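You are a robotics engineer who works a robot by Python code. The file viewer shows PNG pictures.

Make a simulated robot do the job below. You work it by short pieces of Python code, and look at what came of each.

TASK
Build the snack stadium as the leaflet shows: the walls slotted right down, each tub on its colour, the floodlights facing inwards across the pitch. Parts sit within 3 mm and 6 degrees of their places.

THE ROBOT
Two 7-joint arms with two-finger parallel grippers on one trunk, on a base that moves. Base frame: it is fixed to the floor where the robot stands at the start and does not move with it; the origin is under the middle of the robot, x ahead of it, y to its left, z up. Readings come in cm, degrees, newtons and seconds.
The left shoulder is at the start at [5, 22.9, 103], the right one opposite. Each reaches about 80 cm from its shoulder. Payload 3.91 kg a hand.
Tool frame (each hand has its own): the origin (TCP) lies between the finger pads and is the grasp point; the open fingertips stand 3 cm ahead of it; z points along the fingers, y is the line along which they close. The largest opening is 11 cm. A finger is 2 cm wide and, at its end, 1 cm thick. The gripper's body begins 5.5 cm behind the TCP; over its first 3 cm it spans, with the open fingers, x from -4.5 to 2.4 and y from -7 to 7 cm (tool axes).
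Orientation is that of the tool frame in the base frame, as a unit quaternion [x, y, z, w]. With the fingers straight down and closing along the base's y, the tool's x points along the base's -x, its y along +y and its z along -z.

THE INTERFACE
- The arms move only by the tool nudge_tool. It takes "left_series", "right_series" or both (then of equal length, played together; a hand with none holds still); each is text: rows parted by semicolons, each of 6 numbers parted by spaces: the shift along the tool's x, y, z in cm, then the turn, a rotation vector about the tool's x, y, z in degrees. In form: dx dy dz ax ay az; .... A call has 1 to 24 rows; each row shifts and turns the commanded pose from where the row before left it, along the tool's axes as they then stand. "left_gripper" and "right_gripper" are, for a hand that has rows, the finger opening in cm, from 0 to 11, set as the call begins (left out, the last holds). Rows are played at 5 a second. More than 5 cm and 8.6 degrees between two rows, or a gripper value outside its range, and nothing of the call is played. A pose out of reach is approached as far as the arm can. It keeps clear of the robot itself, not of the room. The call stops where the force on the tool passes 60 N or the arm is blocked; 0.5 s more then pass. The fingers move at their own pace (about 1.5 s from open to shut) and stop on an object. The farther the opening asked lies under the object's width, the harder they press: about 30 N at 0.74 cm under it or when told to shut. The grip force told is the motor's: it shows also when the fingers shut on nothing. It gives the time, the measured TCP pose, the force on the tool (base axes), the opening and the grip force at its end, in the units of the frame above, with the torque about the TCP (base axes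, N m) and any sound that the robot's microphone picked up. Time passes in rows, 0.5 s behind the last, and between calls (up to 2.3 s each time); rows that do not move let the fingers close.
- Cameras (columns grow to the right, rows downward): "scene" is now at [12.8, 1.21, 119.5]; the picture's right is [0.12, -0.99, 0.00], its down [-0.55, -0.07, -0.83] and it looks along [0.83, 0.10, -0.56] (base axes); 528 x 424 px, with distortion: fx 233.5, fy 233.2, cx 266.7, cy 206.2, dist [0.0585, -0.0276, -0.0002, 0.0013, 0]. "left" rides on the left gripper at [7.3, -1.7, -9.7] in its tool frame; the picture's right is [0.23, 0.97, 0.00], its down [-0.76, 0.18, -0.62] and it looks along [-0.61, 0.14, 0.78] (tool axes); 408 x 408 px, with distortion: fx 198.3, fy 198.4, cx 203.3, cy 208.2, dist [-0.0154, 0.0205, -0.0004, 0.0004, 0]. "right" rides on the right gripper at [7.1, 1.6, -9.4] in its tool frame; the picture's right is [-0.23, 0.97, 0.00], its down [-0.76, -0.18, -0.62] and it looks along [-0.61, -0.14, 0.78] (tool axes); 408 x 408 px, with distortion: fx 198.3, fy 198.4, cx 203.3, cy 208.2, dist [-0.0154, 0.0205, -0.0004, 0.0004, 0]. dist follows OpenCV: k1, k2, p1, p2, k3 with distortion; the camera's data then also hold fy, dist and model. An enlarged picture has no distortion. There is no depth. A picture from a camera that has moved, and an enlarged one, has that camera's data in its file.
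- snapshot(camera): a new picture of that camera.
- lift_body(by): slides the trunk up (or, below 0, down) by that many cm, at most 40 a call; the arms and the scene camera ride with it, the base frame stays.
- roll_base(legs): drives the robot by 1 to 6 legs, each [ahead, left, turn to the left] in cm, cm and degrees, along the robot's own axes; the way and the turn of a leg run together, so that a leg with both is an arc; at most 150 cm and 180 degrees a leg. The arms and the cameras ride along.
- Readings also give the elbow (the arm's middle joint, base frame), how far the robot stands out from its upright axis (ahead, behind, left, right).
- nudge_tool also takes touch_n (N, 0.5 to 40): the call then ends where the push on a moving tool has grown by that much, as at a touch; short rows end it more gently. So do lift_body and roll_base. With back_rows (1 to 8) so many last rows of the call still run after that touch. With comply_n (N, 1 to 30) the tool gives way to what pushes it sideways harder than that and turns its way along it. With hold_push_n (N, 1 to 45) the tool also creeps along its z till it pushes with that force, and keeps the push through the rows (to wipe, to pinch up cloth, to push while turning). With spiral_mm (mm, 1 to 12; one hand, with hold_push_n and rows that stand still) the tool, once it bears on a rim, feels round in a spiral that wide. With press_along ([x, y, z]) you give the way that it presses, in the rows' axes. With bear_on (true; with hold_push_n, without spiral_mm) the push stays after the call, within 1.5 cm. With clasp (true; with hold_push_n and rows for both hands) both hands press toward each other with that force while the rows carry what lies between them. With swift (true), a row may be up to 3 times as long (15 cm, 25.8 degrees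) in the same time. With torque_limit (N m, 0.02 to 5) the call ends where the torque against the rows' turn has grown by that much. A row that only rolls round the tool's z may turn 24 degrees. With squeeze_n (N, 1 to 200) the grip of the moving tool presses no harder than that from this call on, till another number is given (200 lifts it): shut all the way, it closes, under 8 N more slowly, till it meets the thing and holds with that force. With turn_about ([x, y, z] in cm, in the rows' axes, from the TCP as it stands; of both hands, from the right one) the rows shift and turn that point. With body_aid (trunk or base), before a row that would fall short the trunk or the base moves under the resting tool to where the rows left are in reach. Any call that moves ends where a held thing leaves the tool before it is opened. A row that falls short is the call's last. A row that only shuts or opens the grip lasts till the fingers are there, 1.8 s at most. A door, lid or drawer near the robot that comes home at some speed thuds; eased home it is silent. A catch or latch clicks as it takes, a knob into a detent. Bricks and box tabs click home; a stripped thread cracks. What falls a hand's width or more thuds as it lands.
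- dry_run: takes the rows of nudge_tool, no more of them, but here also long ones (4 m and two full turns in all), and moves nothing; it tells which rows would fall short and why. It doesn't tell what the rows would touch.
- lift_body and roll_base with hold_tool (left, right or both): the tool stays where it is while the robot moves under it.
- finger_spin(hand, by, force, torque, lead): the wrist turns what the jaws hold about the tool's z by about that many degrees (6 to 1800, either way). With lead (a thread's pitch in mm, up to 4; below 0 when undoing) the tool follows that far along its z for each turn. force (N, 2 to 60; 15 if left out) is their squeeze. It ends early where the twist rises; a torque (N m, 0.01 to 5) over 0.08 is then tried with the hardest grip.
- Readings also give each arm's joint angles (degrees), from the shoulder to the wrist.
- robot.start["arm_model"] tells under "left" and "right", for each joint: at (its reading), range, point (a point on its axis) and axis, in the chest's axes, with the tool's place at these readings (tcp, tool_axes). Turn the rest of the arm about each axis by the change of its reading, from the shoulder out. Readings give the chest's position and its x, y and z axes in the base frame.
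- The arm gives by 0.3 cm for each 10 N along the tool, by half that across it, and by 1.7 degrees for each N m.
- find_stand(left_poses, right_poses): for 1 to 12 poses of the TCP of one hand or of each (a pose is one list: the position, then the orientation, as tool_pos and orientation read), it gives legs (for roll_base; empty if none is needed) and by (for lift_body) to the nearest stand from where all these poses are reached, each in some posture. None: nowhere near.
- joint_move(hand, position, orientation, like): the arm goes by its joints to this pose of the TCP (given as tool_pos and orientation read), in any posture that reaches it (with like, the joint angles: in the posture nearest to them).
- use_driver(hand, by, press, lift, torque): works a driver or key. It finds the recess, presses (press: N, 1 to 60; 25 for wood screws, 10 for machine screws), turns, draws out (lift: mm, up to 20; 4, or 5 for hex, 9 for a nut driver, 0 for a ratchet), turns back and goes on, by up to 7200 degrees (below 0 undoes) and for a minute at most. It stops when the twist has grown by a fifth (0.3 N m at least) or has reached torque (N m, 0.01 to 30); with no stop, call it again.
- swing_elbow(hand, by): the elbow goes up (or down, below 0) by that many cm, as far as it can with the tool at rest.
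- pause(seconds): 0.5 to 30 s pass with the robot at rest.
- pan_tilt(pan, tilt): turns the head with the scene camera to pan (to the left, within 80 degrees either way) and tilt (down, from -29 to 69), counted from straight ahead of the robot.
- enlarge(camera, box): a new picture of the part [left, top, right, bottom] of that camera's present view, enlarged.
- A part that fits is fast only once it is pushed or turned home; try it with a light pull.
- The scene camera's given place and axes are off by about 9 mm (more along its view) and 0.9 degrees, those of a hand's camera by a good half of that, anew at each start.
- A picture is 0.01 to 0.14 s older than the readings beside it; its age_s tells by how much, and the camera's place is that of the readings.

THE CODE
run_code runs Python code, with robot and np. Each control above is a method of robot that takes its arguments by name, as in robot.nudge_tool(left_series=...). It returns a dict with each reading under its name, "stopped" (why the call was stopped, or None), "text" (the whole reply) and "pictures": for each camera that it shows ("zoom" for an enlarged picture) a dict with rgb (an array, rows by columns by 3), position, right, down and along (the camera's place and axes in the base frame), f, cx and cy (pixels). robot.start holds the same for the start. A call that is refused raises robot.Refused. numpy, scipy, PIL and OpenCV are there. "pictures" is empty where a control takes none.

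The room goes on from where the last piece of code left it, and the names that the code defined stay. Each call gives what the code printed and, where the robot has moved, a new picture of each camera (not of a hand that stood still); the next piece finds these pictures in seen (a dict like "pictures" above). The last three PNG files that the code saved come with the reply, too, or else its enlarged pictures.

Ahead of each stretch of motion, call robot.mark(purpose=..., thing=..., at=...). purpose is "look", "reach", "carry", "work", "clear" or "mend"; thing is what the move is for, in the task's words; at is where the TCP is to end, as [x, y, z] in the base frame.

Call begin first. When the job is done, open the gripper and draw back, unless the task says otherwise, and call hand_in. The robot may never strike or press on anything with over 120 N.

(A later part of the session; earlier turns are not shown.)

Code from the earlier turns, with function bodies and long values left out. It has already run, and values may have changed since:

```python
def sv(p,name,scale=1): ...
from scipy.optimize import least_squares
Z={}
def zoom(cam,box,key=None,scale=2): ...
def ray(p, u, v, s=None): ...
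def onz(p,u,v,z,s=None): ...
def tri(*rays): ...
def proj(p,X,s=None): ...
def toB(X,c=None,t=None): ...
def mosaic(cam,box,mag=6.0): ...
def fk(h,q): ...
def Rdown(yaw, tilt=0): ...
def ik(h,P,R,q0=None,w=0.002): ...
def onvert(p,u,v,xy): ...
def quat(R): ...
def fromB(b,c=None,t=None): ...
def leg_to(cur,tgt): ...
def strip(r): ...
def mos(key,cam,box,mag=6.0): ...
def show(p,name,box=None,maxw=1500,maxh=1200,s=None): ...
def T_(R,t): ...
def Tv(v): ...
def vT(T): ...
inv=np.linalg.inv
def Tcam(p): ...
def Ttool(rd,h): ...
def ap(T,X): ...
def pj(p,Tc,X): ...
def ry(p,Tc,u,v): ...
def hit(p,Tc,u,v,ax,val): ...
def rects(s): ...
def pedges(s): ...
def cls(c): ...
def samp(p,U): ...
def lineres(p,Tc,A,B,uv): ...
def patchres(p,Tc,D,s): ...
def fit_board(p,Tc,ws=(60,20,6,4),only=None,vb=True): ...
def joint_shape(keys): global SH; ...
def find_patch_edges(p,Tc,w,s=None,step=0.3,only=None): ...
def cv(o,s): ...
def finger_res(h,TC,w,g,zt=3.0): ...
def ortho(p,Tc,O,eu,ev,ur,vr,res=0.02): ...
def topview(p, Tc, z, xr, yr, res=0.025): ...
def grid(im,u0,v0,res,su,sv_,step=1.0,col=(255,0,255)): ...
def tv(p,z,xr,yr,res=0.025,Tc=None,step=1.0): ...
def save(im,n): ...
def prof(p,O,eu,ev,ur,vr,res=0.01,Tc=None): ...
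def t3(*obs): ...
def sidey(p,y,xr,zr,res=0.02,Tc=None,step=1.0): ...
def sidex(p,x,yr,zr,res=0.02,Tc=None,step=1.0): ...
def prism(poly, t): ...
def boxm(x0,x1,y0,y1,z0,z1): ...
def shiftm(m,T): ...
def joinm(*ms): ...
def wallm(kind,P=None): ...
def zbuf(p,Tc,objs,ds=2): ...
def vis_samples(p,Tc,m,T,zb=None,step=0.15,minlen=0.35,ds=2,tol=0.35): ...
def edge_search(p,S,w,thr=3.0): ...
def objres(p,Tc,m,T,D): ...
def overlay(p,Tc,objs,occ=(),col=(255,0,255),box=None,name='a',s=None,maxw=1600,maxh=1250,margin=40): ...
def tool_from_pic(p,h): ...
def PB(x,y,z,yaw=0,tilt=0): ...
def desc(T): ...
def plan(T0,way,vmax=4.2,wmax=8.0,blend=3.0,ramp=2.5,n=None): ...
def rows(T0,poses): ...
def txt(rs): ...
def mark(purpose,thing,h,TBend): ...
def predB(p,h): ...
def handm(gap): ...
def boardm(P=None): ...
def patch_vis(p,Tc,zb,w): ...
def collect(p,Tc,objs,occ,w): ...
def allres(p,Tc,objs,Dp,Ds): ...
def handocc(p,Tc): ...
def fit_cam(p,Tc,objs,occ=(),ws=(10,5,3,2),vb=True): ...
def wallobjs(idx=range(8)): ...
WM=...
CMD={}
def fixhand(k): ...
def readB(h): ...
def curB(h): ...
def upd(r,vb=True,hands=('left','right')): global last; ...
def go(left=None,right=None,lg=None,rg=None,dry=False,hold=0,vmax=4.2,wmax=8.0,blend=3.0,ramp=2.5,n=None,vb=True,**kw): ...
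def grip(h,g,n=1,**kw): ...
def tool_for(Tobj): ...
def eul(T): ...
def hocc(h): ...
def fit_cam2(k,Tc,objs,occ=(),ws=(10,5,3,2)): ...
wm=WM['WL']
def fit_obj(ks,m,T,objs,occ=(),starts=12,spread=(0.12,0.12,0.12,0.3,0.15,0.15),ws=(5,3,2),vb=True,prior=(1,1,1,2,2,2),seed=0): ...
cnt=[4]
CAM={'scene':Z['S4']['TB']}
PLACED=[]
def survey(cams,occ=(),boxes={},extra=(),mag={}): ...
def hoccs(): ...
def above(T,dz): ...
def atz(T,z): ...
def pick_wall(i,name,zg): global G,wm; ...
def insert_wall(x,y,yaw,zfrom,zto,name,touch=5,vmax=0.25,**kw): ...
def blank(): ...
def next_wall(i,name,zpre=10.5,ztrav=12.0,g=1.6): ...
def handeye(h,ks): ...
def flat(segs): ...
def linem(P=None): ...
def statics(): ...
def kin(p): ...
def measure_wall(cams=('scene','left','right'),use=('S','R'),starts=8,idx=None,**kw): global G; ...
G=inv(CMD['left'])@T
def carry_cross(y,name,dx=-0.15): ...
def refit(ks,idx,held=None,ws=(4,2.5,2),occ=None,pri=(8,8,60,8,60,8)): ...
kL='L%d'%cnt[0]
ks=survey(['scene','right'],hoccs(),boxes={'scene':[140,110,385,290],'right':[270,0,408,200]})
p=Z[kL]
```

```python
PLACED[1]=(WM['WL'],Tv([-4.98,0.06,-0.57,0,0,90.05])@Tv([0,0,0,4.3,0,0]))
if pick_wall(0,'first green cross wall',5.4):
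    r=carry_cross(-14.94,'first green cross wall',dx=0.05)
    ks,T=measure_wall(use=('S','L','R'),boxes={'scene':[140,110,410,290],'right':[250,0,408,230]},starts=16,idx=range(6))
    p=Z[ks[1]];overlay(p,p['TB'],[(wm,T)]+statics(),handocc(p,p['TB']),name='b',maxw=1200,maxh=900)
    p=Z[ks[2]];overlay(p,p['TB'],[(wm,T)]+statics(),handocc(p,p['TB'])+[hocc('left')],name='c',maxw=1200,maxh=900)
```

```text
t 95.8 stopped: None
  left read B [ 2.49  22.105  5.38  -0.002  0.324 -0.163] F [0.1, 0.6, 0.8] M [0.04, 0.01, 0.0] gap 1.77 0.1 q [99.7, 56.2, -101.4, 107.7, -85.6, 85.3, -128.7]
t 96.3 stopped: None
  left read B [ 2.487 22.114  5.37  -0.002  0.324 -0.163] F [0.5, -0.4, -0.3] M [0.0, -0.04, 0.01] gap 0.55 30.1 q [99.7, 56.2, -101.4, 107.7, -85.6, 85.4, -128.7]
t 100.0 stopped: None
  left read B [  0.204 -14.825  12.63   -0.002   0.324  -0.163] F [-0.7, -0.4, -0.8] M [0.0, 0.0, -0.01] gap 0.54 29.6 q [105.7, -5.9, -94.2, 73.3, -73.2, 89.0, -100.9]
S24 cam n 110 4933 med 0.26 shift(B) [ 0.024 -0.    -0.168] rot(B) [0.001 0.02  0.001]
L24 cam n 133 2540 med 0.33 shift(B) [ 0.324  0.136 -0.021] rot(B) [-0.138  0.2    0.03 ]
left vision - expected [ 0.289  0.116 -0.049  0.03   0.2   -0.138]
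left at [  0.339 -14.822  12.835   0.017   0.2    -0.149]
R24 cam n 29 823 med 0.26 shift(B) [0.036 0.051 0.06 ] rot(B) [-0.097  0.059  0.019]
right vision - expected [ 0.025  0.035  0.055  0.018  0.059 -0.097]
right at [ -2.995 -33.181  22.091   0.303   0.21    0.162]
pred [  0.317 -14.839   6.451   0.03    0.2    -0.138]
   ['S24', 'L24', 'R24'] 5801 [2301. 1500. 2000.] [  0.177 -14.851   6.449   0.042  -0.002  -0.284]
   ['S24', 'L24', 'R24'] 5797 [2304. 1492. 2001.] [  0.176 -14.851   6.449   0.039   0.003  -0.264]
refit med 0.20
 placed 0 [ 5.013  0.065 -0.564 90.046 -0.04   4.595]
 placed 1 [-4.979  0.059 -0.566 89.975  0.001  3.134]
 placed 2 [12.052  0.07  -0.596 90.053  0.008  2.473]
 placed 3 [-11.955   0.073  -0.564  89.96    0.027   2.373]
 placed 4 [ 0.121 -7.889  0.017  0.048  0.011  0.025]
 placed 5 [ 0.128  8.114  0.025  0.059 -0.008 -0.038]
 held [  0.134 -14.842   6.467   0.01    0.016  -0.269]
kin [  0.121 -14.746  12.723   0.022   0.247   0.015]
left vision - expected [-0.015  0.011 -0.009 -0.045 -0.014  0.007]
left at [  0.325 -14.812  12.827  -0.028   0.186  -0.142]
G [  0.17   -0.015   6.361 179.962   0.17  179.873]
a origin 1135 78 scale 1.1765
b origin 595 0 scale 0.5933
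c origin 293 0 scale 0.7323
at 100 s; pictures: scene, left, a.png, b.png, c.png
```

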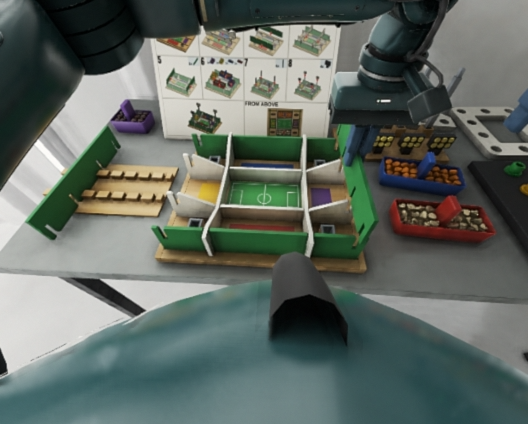

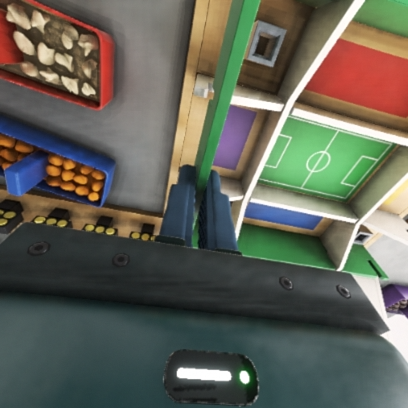

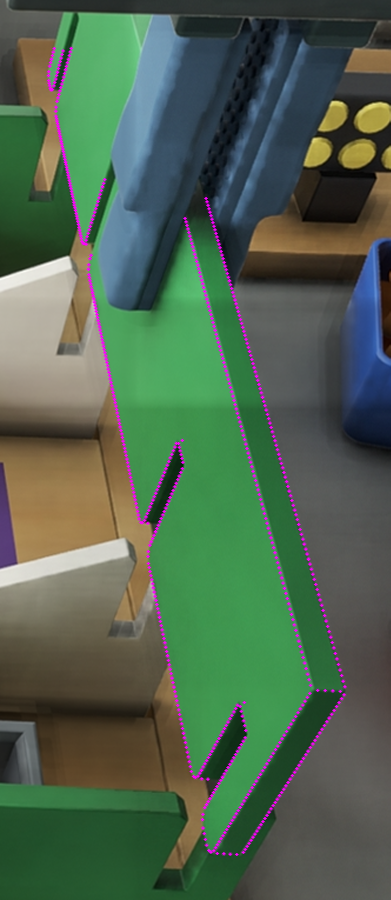

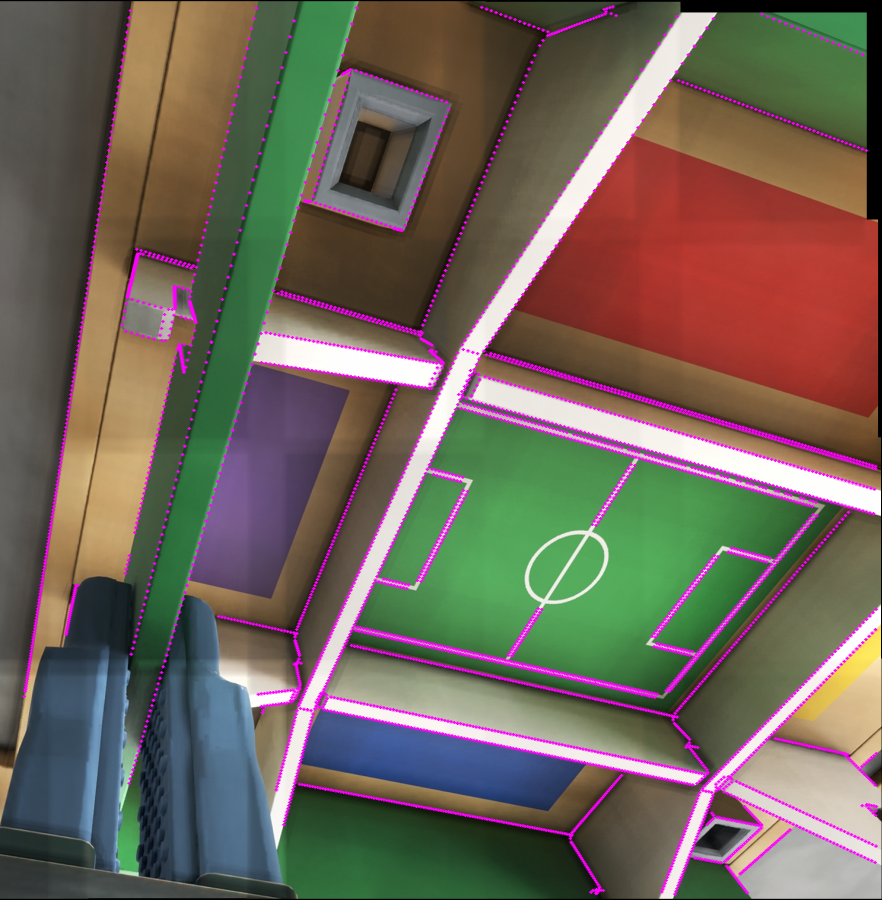

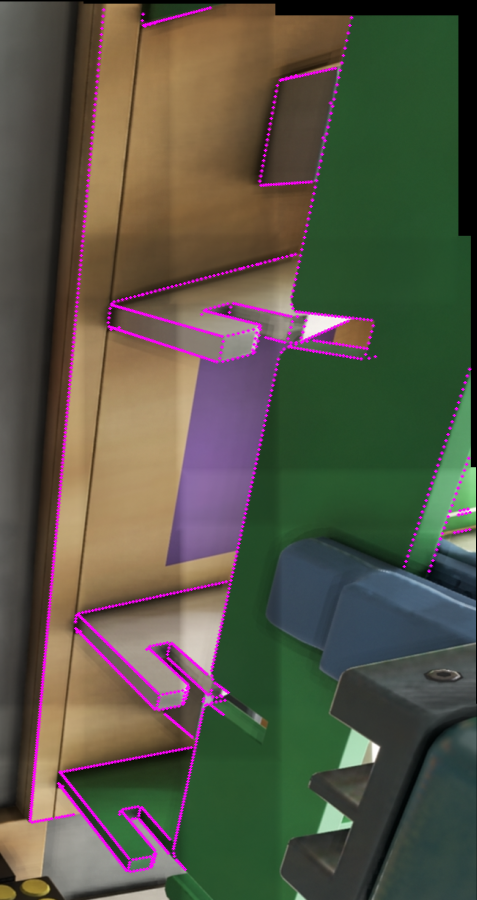

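```python
def insert_path(pts,yaw,name,touch=8,vmax=0.4):
    way=[tool_for(Tv([*q,0,0,yaw])) for q in pts]
    mark('carry',name,'left',way[-1]); z0=readB('left'); c0_=CMD['left'].copy()
    r=go(left=way,vmax=vmax,blend=0.15,ramp=1.5,touch_n=touch)
    print('moved',desc(readB('left'))-desc(z0))
    if r['stopped']: CMD['left']=atz(way[-1],c0_[2,3]+readB('left')[2,3]-z0[2,3])
    print('wall est',eul(CMD['left']@G)); return r
r=insert_path([(0.17,-14.97,6.15),(0.17,-14.97,2.5),(-0.04,-14.97,1.0),(-0.04,-14.97,-0.3)],0.0,'first green cross wall into its slots')
for i in range(4):
    e=eul(PLACED[i][1]); PLACED[i]=(PLACED[i][0],Tv([e[0],e[1],-0.575,0,0,e[3]])@Tv([0,0,0,1.0,0,0]))
ks,T=measure_wall(use=('S','L','R'),boxes={'scene':[140,110,410,290],'right':[250,0,408,230]},starts=12,idx=[])
T=refit(ks,range(6),(wm,T),ws=(6,4,3,2),pri=(8,8,60,1,60,8))
p=Z[ks[1]];overlay(p,p['TB'],[(wm,T)]+statics(),handocc(p,p['TB']),name='b',maxw=1200,maxh=900)
p=Z[ks[0]];overlay(p,p['TB'],[(wm,T)]+statics(),[hocc('left')],name='a',maxw=1400,maxh=1000);
```

```text
t 104.5 stopped: stopped in row 19 (left hand): the force on the tool changed by as much as was asked; the commanded pose now lies on the row's line, as far along as the tool got
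  left read B [  0.071 -15.043   6.34   -0.114   0.18    0.437] F [0.6, -0.4, 0.2] M [-0.01, -0.03, -0.01] gap 0.54 29.8 q [99.9, -6.5, -98.7, 75.3, -77.7, 83.6, -99.2]
  >> ["stopped in row 19 (left hand): the force on the tool changed by as much as was asked; the commanded pose now lies on the row's line, as far along as the tool got"]
  !! pose from readings left 0.3
moved [-0.133 -0.217 -6.29  -0.112 -0.143  0.6  ]
wall est [ -0.04  -14.97    0.177  -0.      0.      0.   ]
S25 cam n 101 4341 med 0.56 shift(B) [0.327 0.1   0.172] rot(B) [-0.162  0.334  0.1  ]
L25 cam n 50 1309 med 0.44 shift(B) [-0.071 -0.021 -0.084] rot(B) [ 0.011  0.002 -0.017]
left vision - expected [-0.071 -0.021 -0.083 -0.017  0.002  0.011]
left at [  0.078 -14.99    6.453  -0.055   0.172   0.138]
R25 cam n 15 568 med 0.63 shift(B) [0.88  0.382 0.754] rot(B) [-0.945  1.317  0.315]
right vision - expected [ 0.635  0.242  0.603  0.301  1.325 -0.935]
right at [ -2.36  -32.939  22.694   0.603   1.534  -0.773]
pred [ -0.111 -14.989   0.093  -0.017   0.002   0.011]
   ['S25', 'L25', 'R25'] 2900 [ 464. 1693.  743.] [ -0.14  -14.985   0.258  -0.048  -0.161   0.275]
   ['S25', 'L25', 'R25'] 2760 [ 589. 1631.  541.] [ -0.114 -14.99    0.27   -0.12   -0.774   0.238]
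refit med 0.49
 held [ -0.147 -14.98    0.207  -0.016  -0.025   0.239]
kin [  0.007 -15.045   6.398   0.066   0.165   0.512]
left vision - expected [-0.004  0.001  0.004 -0.004 -0.024 -0.012]
left at [  0.074 -14.989   6.457  -0.059   0.149   0.126]
G [   0.205   -0.004    6.25   179.956    0.174 -179.887]
a origin 1132 386 scale 1.5306
refit med 0.20
 placed 0 [ 4.981 -0.023 -0.565 89.884 -0.004 -0.041]
 placed 1 [-5.    -0.032 -0.565 89.884 -0.02  -0.984]
 placed 2 [11.998 -0.031 -0.58  89.873  0.002  0.017]
 placed 3 [-11.961  -0.022  -0.614  89.838  -0.003  -0.554]
 placed 4 [-0.026 -7.955  0.028  0.025  0.009 -0.071]
 placed 5 [-0.012  8.042  0.038  0.022 -0.006  0.086]
 held [ -0.115 -14.983   0.015  -0.01   -0.018   0.439]
b origin 563 0 scale 0.5933
a origin 26 94 scale 1.0086
at 105 s; pictures: scene, left, b.png, a.png
```

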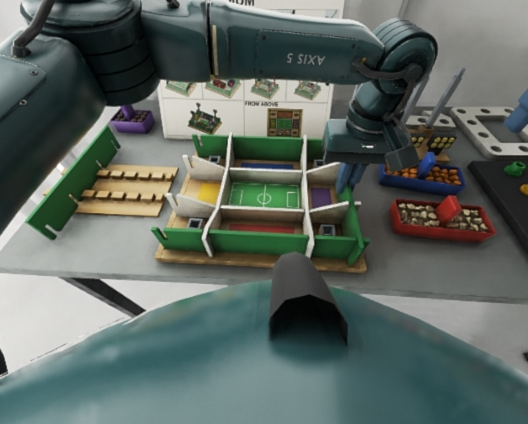

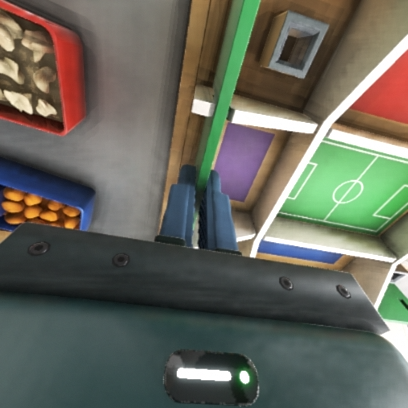

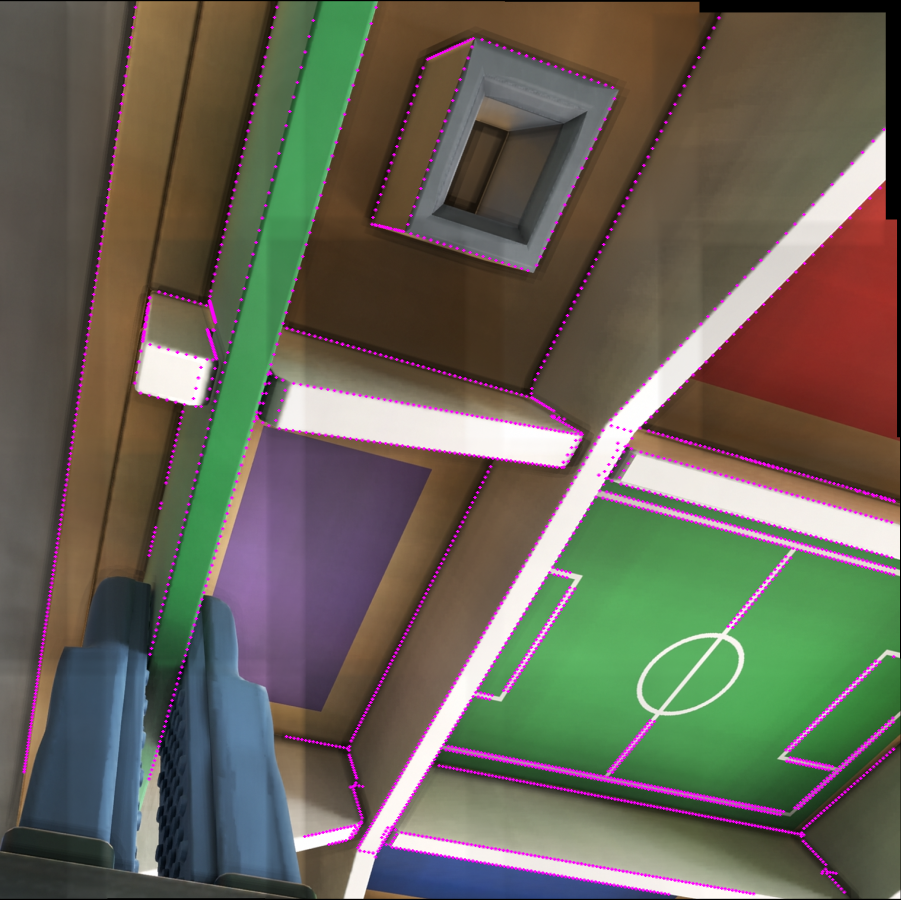

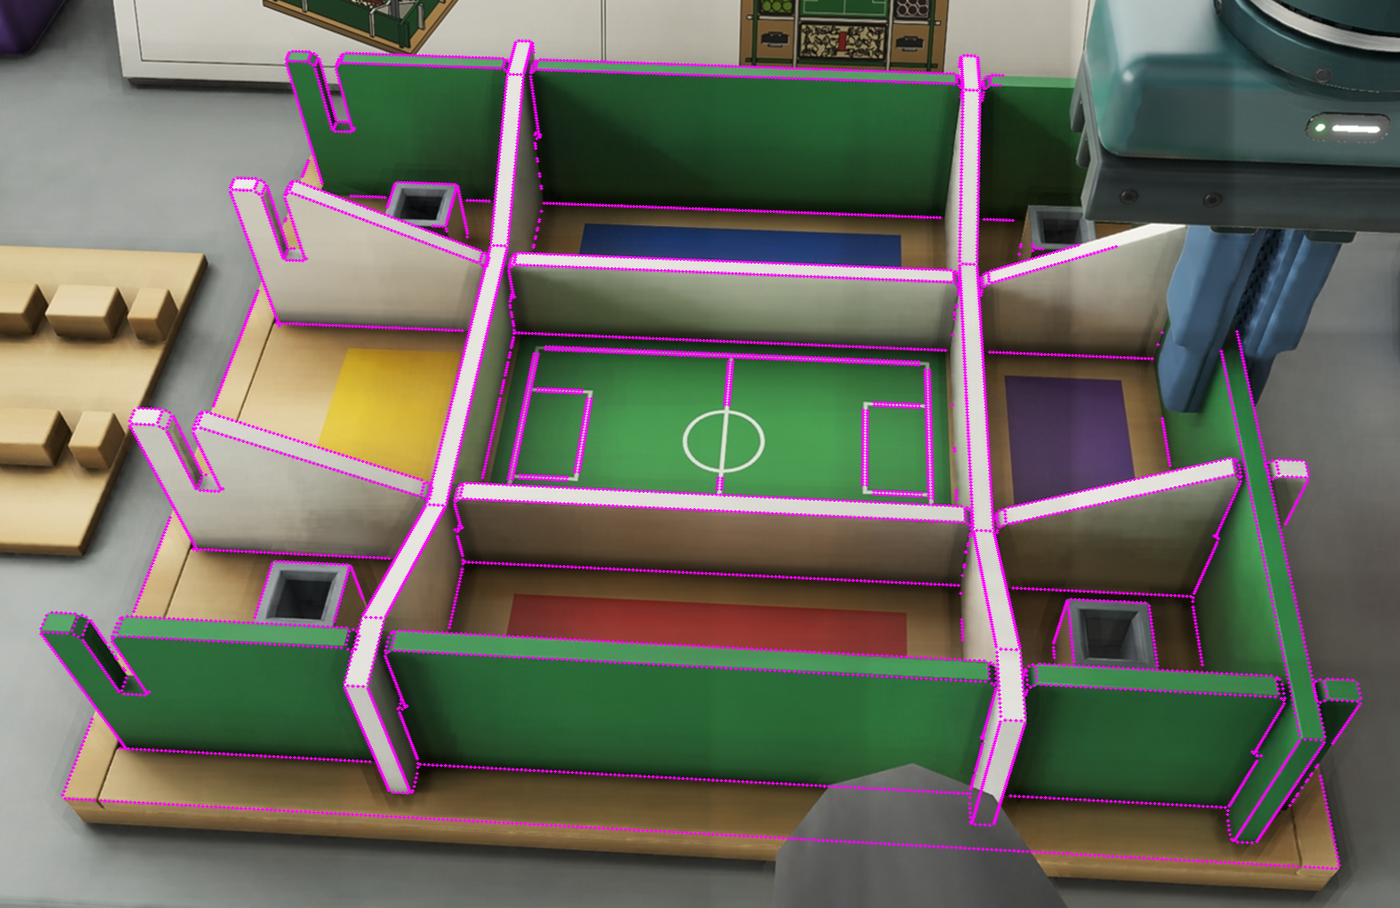

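```python
for k in ks[1:]: fixhand(k)
PLACED.append((wm,T))
next_wall(5,'second green cross wall',zpre=9.6,ztrav=11.5,g=1.8)
kL='L%d'%cnt[0]; print('kin',desc(kin(Z[kL])))
```

```text
left vision - expected [-0.002 -0.036 -0.087  0.04  -0.132  0.258]
left at [  0.071 -15.025   6.37   -0.019   0.017   0.384]
right vision - expected [-0.849 -0.27  -0.672 -0.546 -1.665  1.042]
right at [ -3.21  -33.209  22.022   0.057  -0.131   0.269]
t 105.5 stopped: None
  left read B [  0.068 -15.033   6.34   -0.114   0.18    0.437] F [-0.2, 0.4, 0.6] M [0.0, 0.0, 0.01] gap 1.84 0.0 q [99.9, -6.5, -98.7, 75.3, -77.7, 83.6, -99.2]
t 109.3 stopped: None
  left read B [ 2.247 37.096  9.57  -0.229  0.097 -0.13 ] F [-0.3, 1.0, -0.5] M [-0.01, -0.01, -0.01] gap 1.84 0.1 q [103.9, 72.6, -98.1, 98.5, -85.0, 94.6, -153.8]
L26 cam n 0 357 med 0.33 shift(B) [ 0.026 -0.108  0.272] rot(B) [ 0.26   0.374 -0.095]
left vision - expected [-0.036 -0.075  0.231 -0.094  0.375  0.26 ]
left at [ 2.142 37.068  9.831 -0.094  0.375  0.26 ]
a origin 1040 0 scale 0.427
kin [ 2.087 37.152  9.656 -0.174  0.014  0.051]
at 109 s; pictures: scene, left, a.png
```

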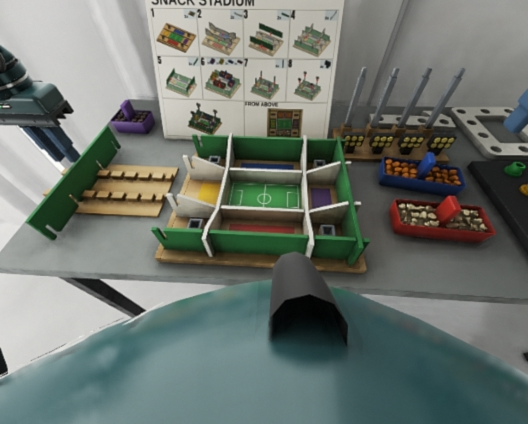

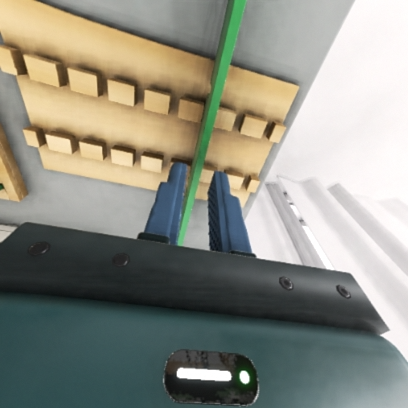

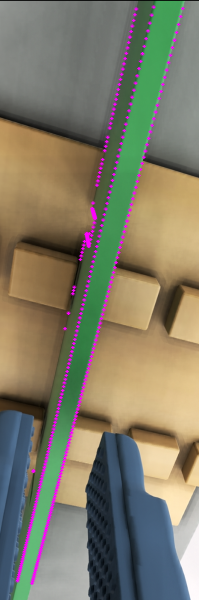

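```python
CMD['left']=kin(Z[kL]); CMD['left'][1,3]=37.11
if pick_wall(5,'second green cross wall',5.4):
    r=carry_cross(14.98,'second green cross wall',dx=-0.05)
    ks,T=measure_wall(cams=('scene','left'),use=('S','L'),boxes={'scene':[110,110,385,290],'left':[0,0,408,255]},starts=16,idx=range(7))
    p=Z[ks[1]];overlay(p,p['TB'],[(wm,T)]+statics(),handocc(p,p['TB']),name='b',maxw=1200,maxh=900)
```

```text
t 111.5 stopped: None
  left read B [ 2.328 37.245  5.14  -0.115  0.097 -0.13 ] F [-0.1, 0.0, -0.4] M [0.0, 0.03, -0.03] gap 1.84 0.1 q [102.2, 72.6, -103.7, 98.7, -86.6, 87.5, -153.9]
t 112.2 stopped: None
  left read B [ 2.328 37.245  5.13  -0.115  0.097 -0.13 ] F [-0.9, -1.8, -0.6] M [-0.02, 0.03, 0.02] gap 0.52 29.8 q [102.2, 72.6, -103.6, 98.7, -86.6, 87.5, -153.9]
t 115.0 stopped: None
  left read B [ 0.084 14.911 12.7   -0.115  0.097 -0.13 ] F [-0.1, 0.1, 0.7] M [-0.03, -0.02, 0.0] gap 0.52 30.3 q [108.1, 47.1, -96.3, 110.5, -75.9, 92.3, -116.5]
S27 cam n 103 5340 med 0.28 shift(B) [-0.027  0.006 -0.206] rot(B) [ 0.004 -0.018 -0.013]
L27 cam n 78 1936 med 0.28 shift(B) [ 0.071 -0.122  0.   ] rot(B) [ 0.136 -0.157  0.003]
left vision - expected [ 0.097 -0.098  0.023  0.003 -0.157  0.136]
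left at [ 0.047 14.89  12.908  0.004 -0.157  0.063]
pred [ 0.065 14.897  6.523  0.003 -0.157  0.136]
   ['S27', 'L27'] 4213 [2244. 1969.] [-0.089 14.887  6.742  0.076  0.014  0.039]
   ['S27', 'L27'] 4208 [2240. 1968.] [-0.09  14.887  6.744  0.084  0.054  0.039]
refit med 0.16
 placed 0 [ 4.987 -0.015 -0.563 89.914 -0.003 -0.182]
 placed 1 [-5.004 -0.012 -0.577 89.941 -0.026 -0.681]
 placed 2 [12.001 -0.017 -0.584 89.853  0.004  0.046]
 placed 3 [-11.982  -0.025  -0.594  89.853   0.     -0.381]
 placed 4 [-0.031 -7.954  0.026  0.01   0.007 -0.078]
 placed 5 [-0.018  8.046  0.03   0.011 -0.017 -0.046]
 placed 6 [ -0.115 -14.994   0.005   0.036  -0.018  -0.114]
 held [-0.075 14.9    6.733  0.038 -0.004 -0.086]
kin [ 0.051 14.97  12.899 -0.102  0.015 -0.086]
left vision - expected [ 0.023  0.03  -0.035 -0.027  0.064 -0.13 ]
left at [ 0.07  14.92  12.873 -0.024 -0.093 -0.066]
G [  0.155  -0.012   6.14  179.938  -0.089 179.981]
a origin 108 45 scale 1.2295
b origin 0 0 scale 0.6522
at 115 s; pictures: scene, left, a.png, b.png
```

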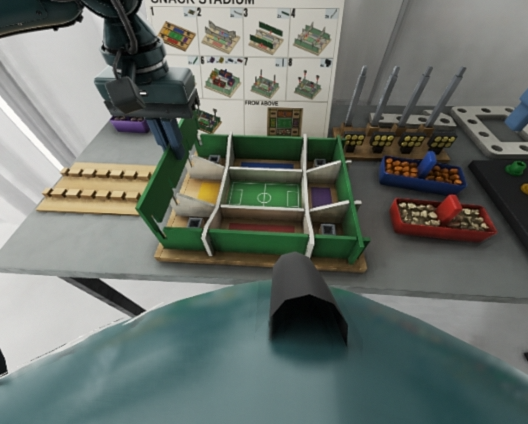

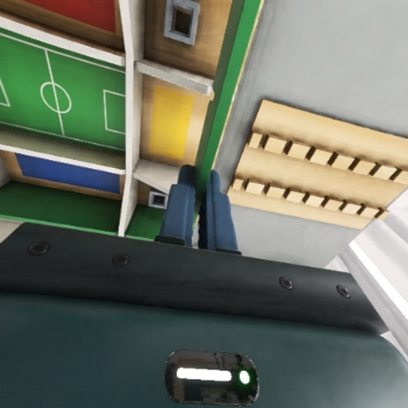

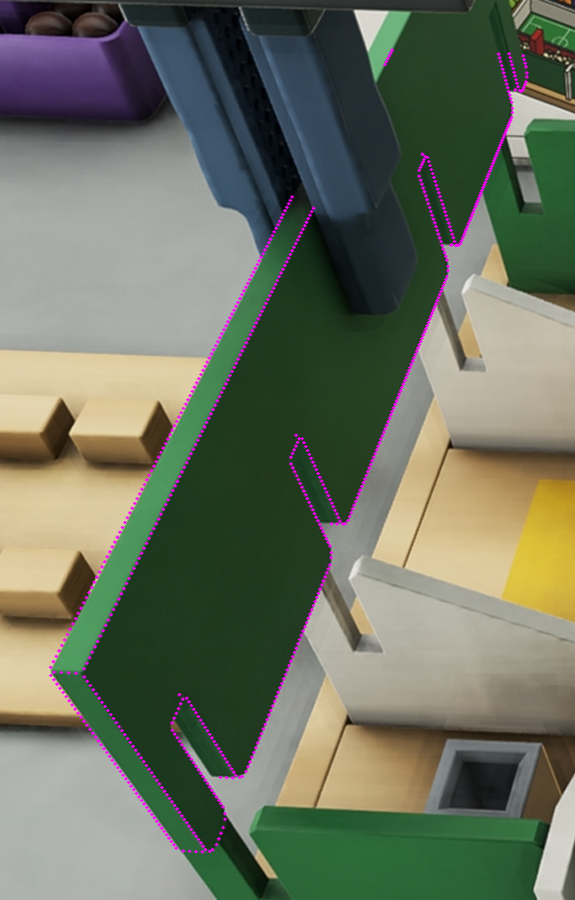

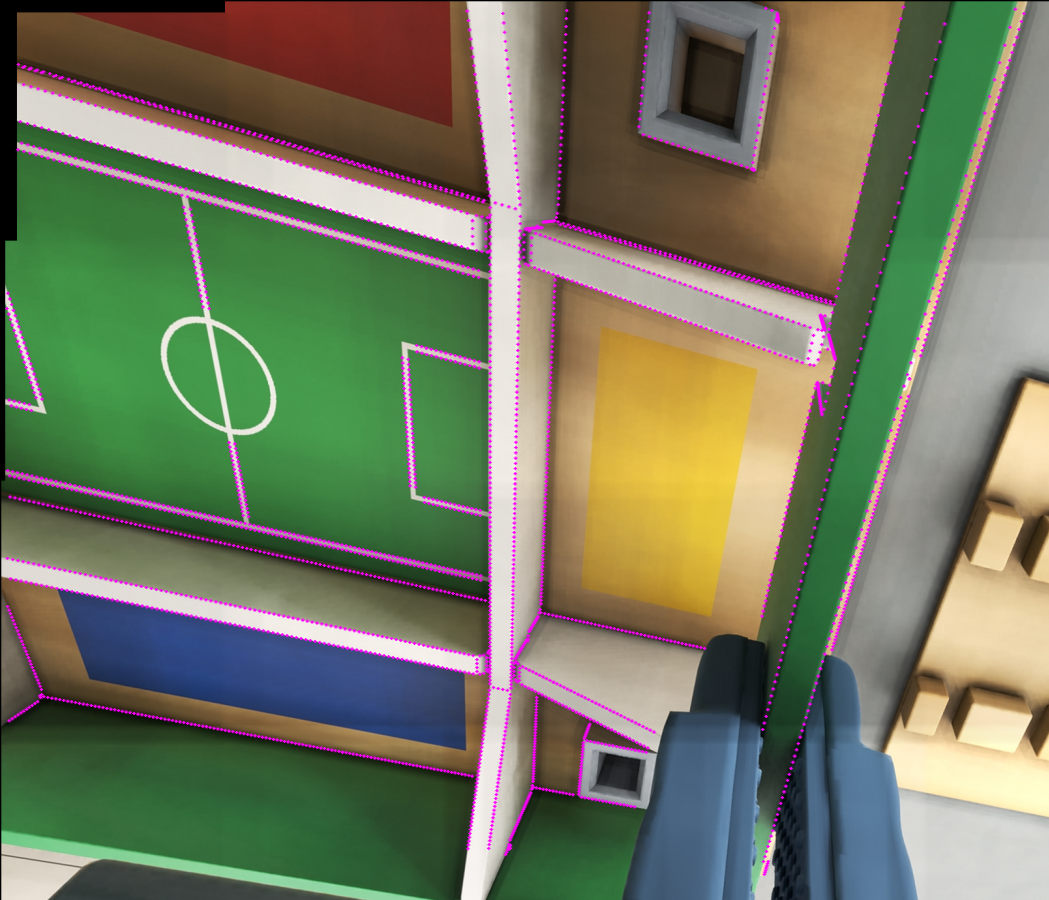

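```python
r=insert_path([(-0.01,14.96,6.25),(-0.01,14.96,-0.3)],0.03,'second green cross wall into its slots')
ks,T=measure_wall(cams=('scene','left'),use=('S','L'),boxes={'scene':[110,110,385,290],'left':[0,0,408,255]},starts=12,idx=[])
T=refit(ks,range(7),(wm,T),ws=(6,4,3,2),pri=(8,8,60,1,60,8))
p=Z[ks[0]];overlay(p,p['TB'],[(wm,T)]+statics(),[hocc('left')],name='a',maxw=1400,maxh=1000);
```

```text
t 119.5 stopped: stopped in row 19 (left hand): the force on the tool changed by as much as was asked; the commanded pose now lies on the row's line, as far along as the tool got
  left read B [ 0.225 14.996  6.16  -0.229  0.097 -0.13 ] F [-1.5, -0.2, -0.5] M [-0.05, -0.04, 0.02] gap 0.52 30.4 q [101.2, 47.6, -100.6, 112.4, -83.8, 85.0, -115.7]
  >> ["stopped in row 19 (left hand): the force on the tool changed by as much as was asked; the commanded pose now lies on the row's line, as far along as the tool got"]
  !! pose from readings left 0.33
moved [ 0.142  0.084 -6.54  -0.113 -0.    -0.   ]
wall est [-0.01  14.96   0.193  0.03   0.     0.   ]
S28 cam n 92 4918 med 0.28 shift(B) [-0.065  0.009  0.176] rot(B) [-0.014 -0.076 -0.003]
L28 cam n 9 1162 med 0.31 shift(B) [-0.066 -0.008 -0.15 ] rot(B) [ 0.073 -0.343  0.097]
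left vision - expected [-0.01   0.017 -0.105  0.097 -0.343  0.073]
left at [ 0.125 14.987  6.228  0.065 -0.433  0.093]
pred [ 0.017 14.985  0.087  0.127 -0.344  0.073]
   ['S28', 'L28'] 2628 [1159. 1470.] [ 0.001 15.007  0.021  0.22   0.324  0.199]
   ['S28', 'L28'] 2628 [1159. 1470.] [ 0.001 15.007  0.02   0.22   0.326  0.199]
refit med 0.28
 held [ 0.002 15.002  0.023  0.198  0.31   0.167]
kin [ 0.129 14.898  6.143 -0.01  -0.002 -0.005]
left vision - expected [ 0.002  0.001 -0.003 -0.006 -0.011 -0.013]
left at [ 0.127 14.988  6.225  0.058 -0.444  0.08 ]
G [   0.173    0.006    6.2    179.861   -0.755 -179.912]
a origin 230 307 scale 1.5101
refit med 0.16
 placed 0 [ 4.998 -0.011 -0.568 89.872 -0.006 -0.149]
 placed 1 [-5.001 -0.019 -0.59  89.917 -0.029  0.004]
 placed 2 [11.94  -0.013 -0.581 89.892  0.004  0.578]
 placed 3 [-12.011  -0.022  -0.597  89.857  -0.001   0.117]
 placed 4 [-0.043 -7.957  0.03   0.03   0.006 -0.085]
 placed 5 [-0.015  8.043  0.019  0.042 -0.023 -0.139]
 placed 6 [ -0.102 -14.999   0.      0.042  -0.019  -0.141]
 held [ 0.063 14.997  0.015  0.037  0.144  0.015]
a origin 203 94 scale 1.0094
at 119 s; pictures: scene, left, a.png
```

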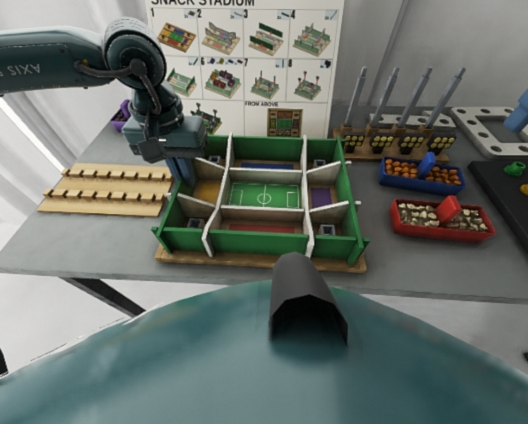

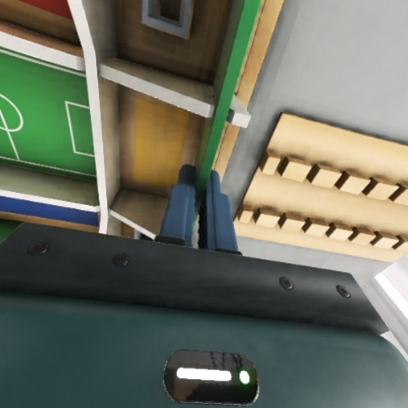

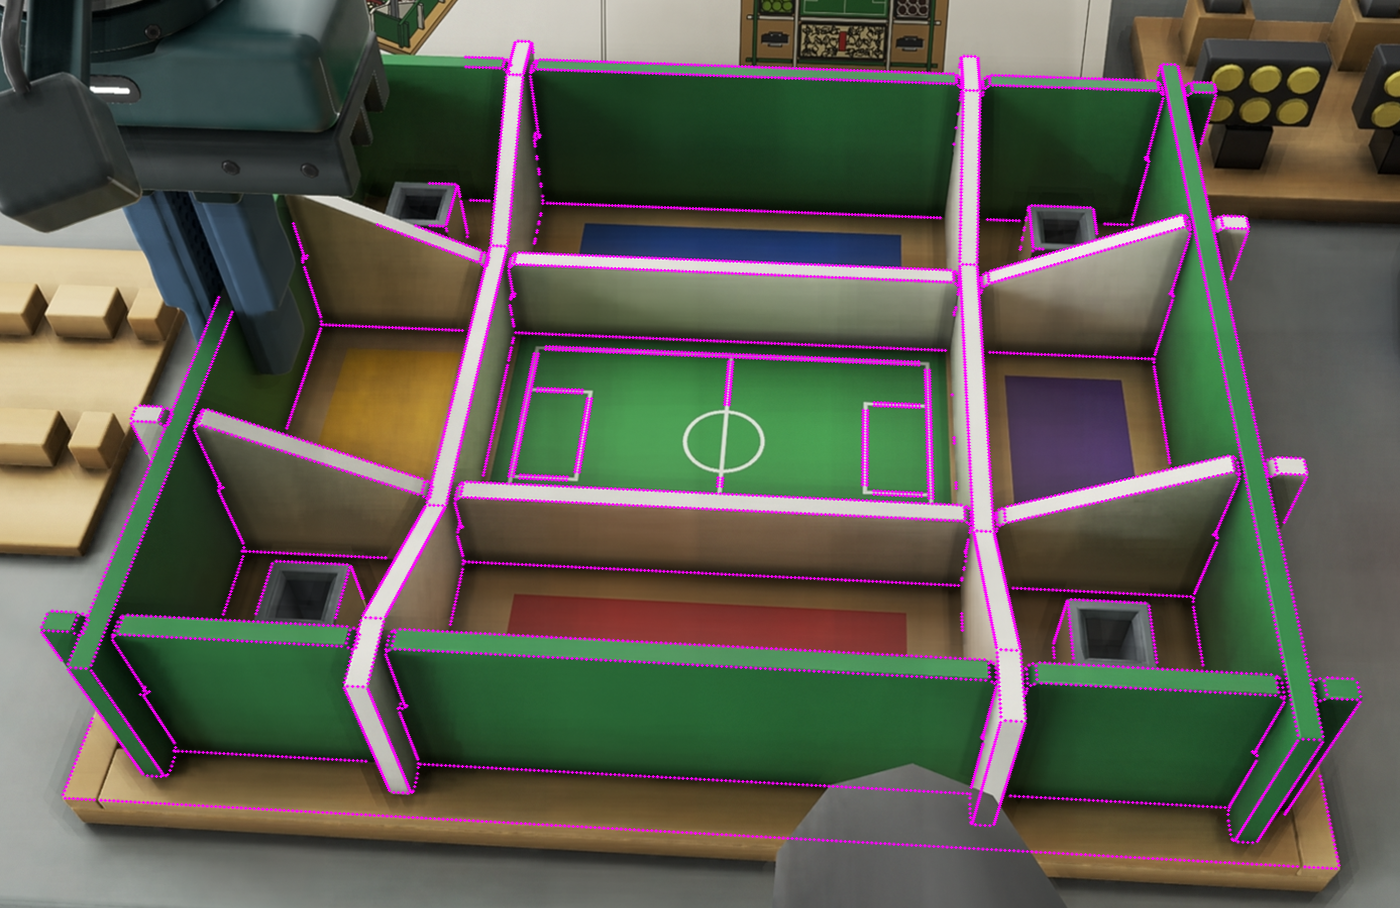

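```python
PLACED.append((wm,T)); fixhand(ks[1])
def t3(*obs):
    return tri(*[ry(Z[k],Z[k]['TB'],(u+.5)/s-.5,(v+.5)/s-.5) for k,s,u,v in obs])
print('red rim NL',t3(('R2',.7,408,422),('S2',.6,1412,585)),'red rim FR',t3(('R2',.7,120,624),('S2',.6,1718,529)))
print('handle',t3(('R2',.7,235,598),('S2',.6,1608,490)))
show(Z['R3'],'a',maxw=1400,maxh=1200); show(Z['S2'],'b',(2200,520,3029,1130),s=1.8); show(Z['L2'],'c',(1270,1230,1600,1517),s=3)
```

```text
left vision - expected [ 0.08   0.01  -0.03  -0.121  0.383 -0.157]
left at [ 0.207 14.998  6.194 -0.063 -0.061 -0.077]
red rim NL (array([ -5.704, -23.541,   1.559]), [0.31, 0.31]) red rim FR (array([ -1.542, -39.284,   1.986]), [0.05, 0.05])
handle (array([ -2.116, -31.839,   5.19 ]), [0.0, 0.0])
a origin 0 0 scale 0.791
b origin 2200 520 scale 1.8
c origin 1270 1230 scale 3
at 119 s; pictures: a.png, b.png, c.png
```

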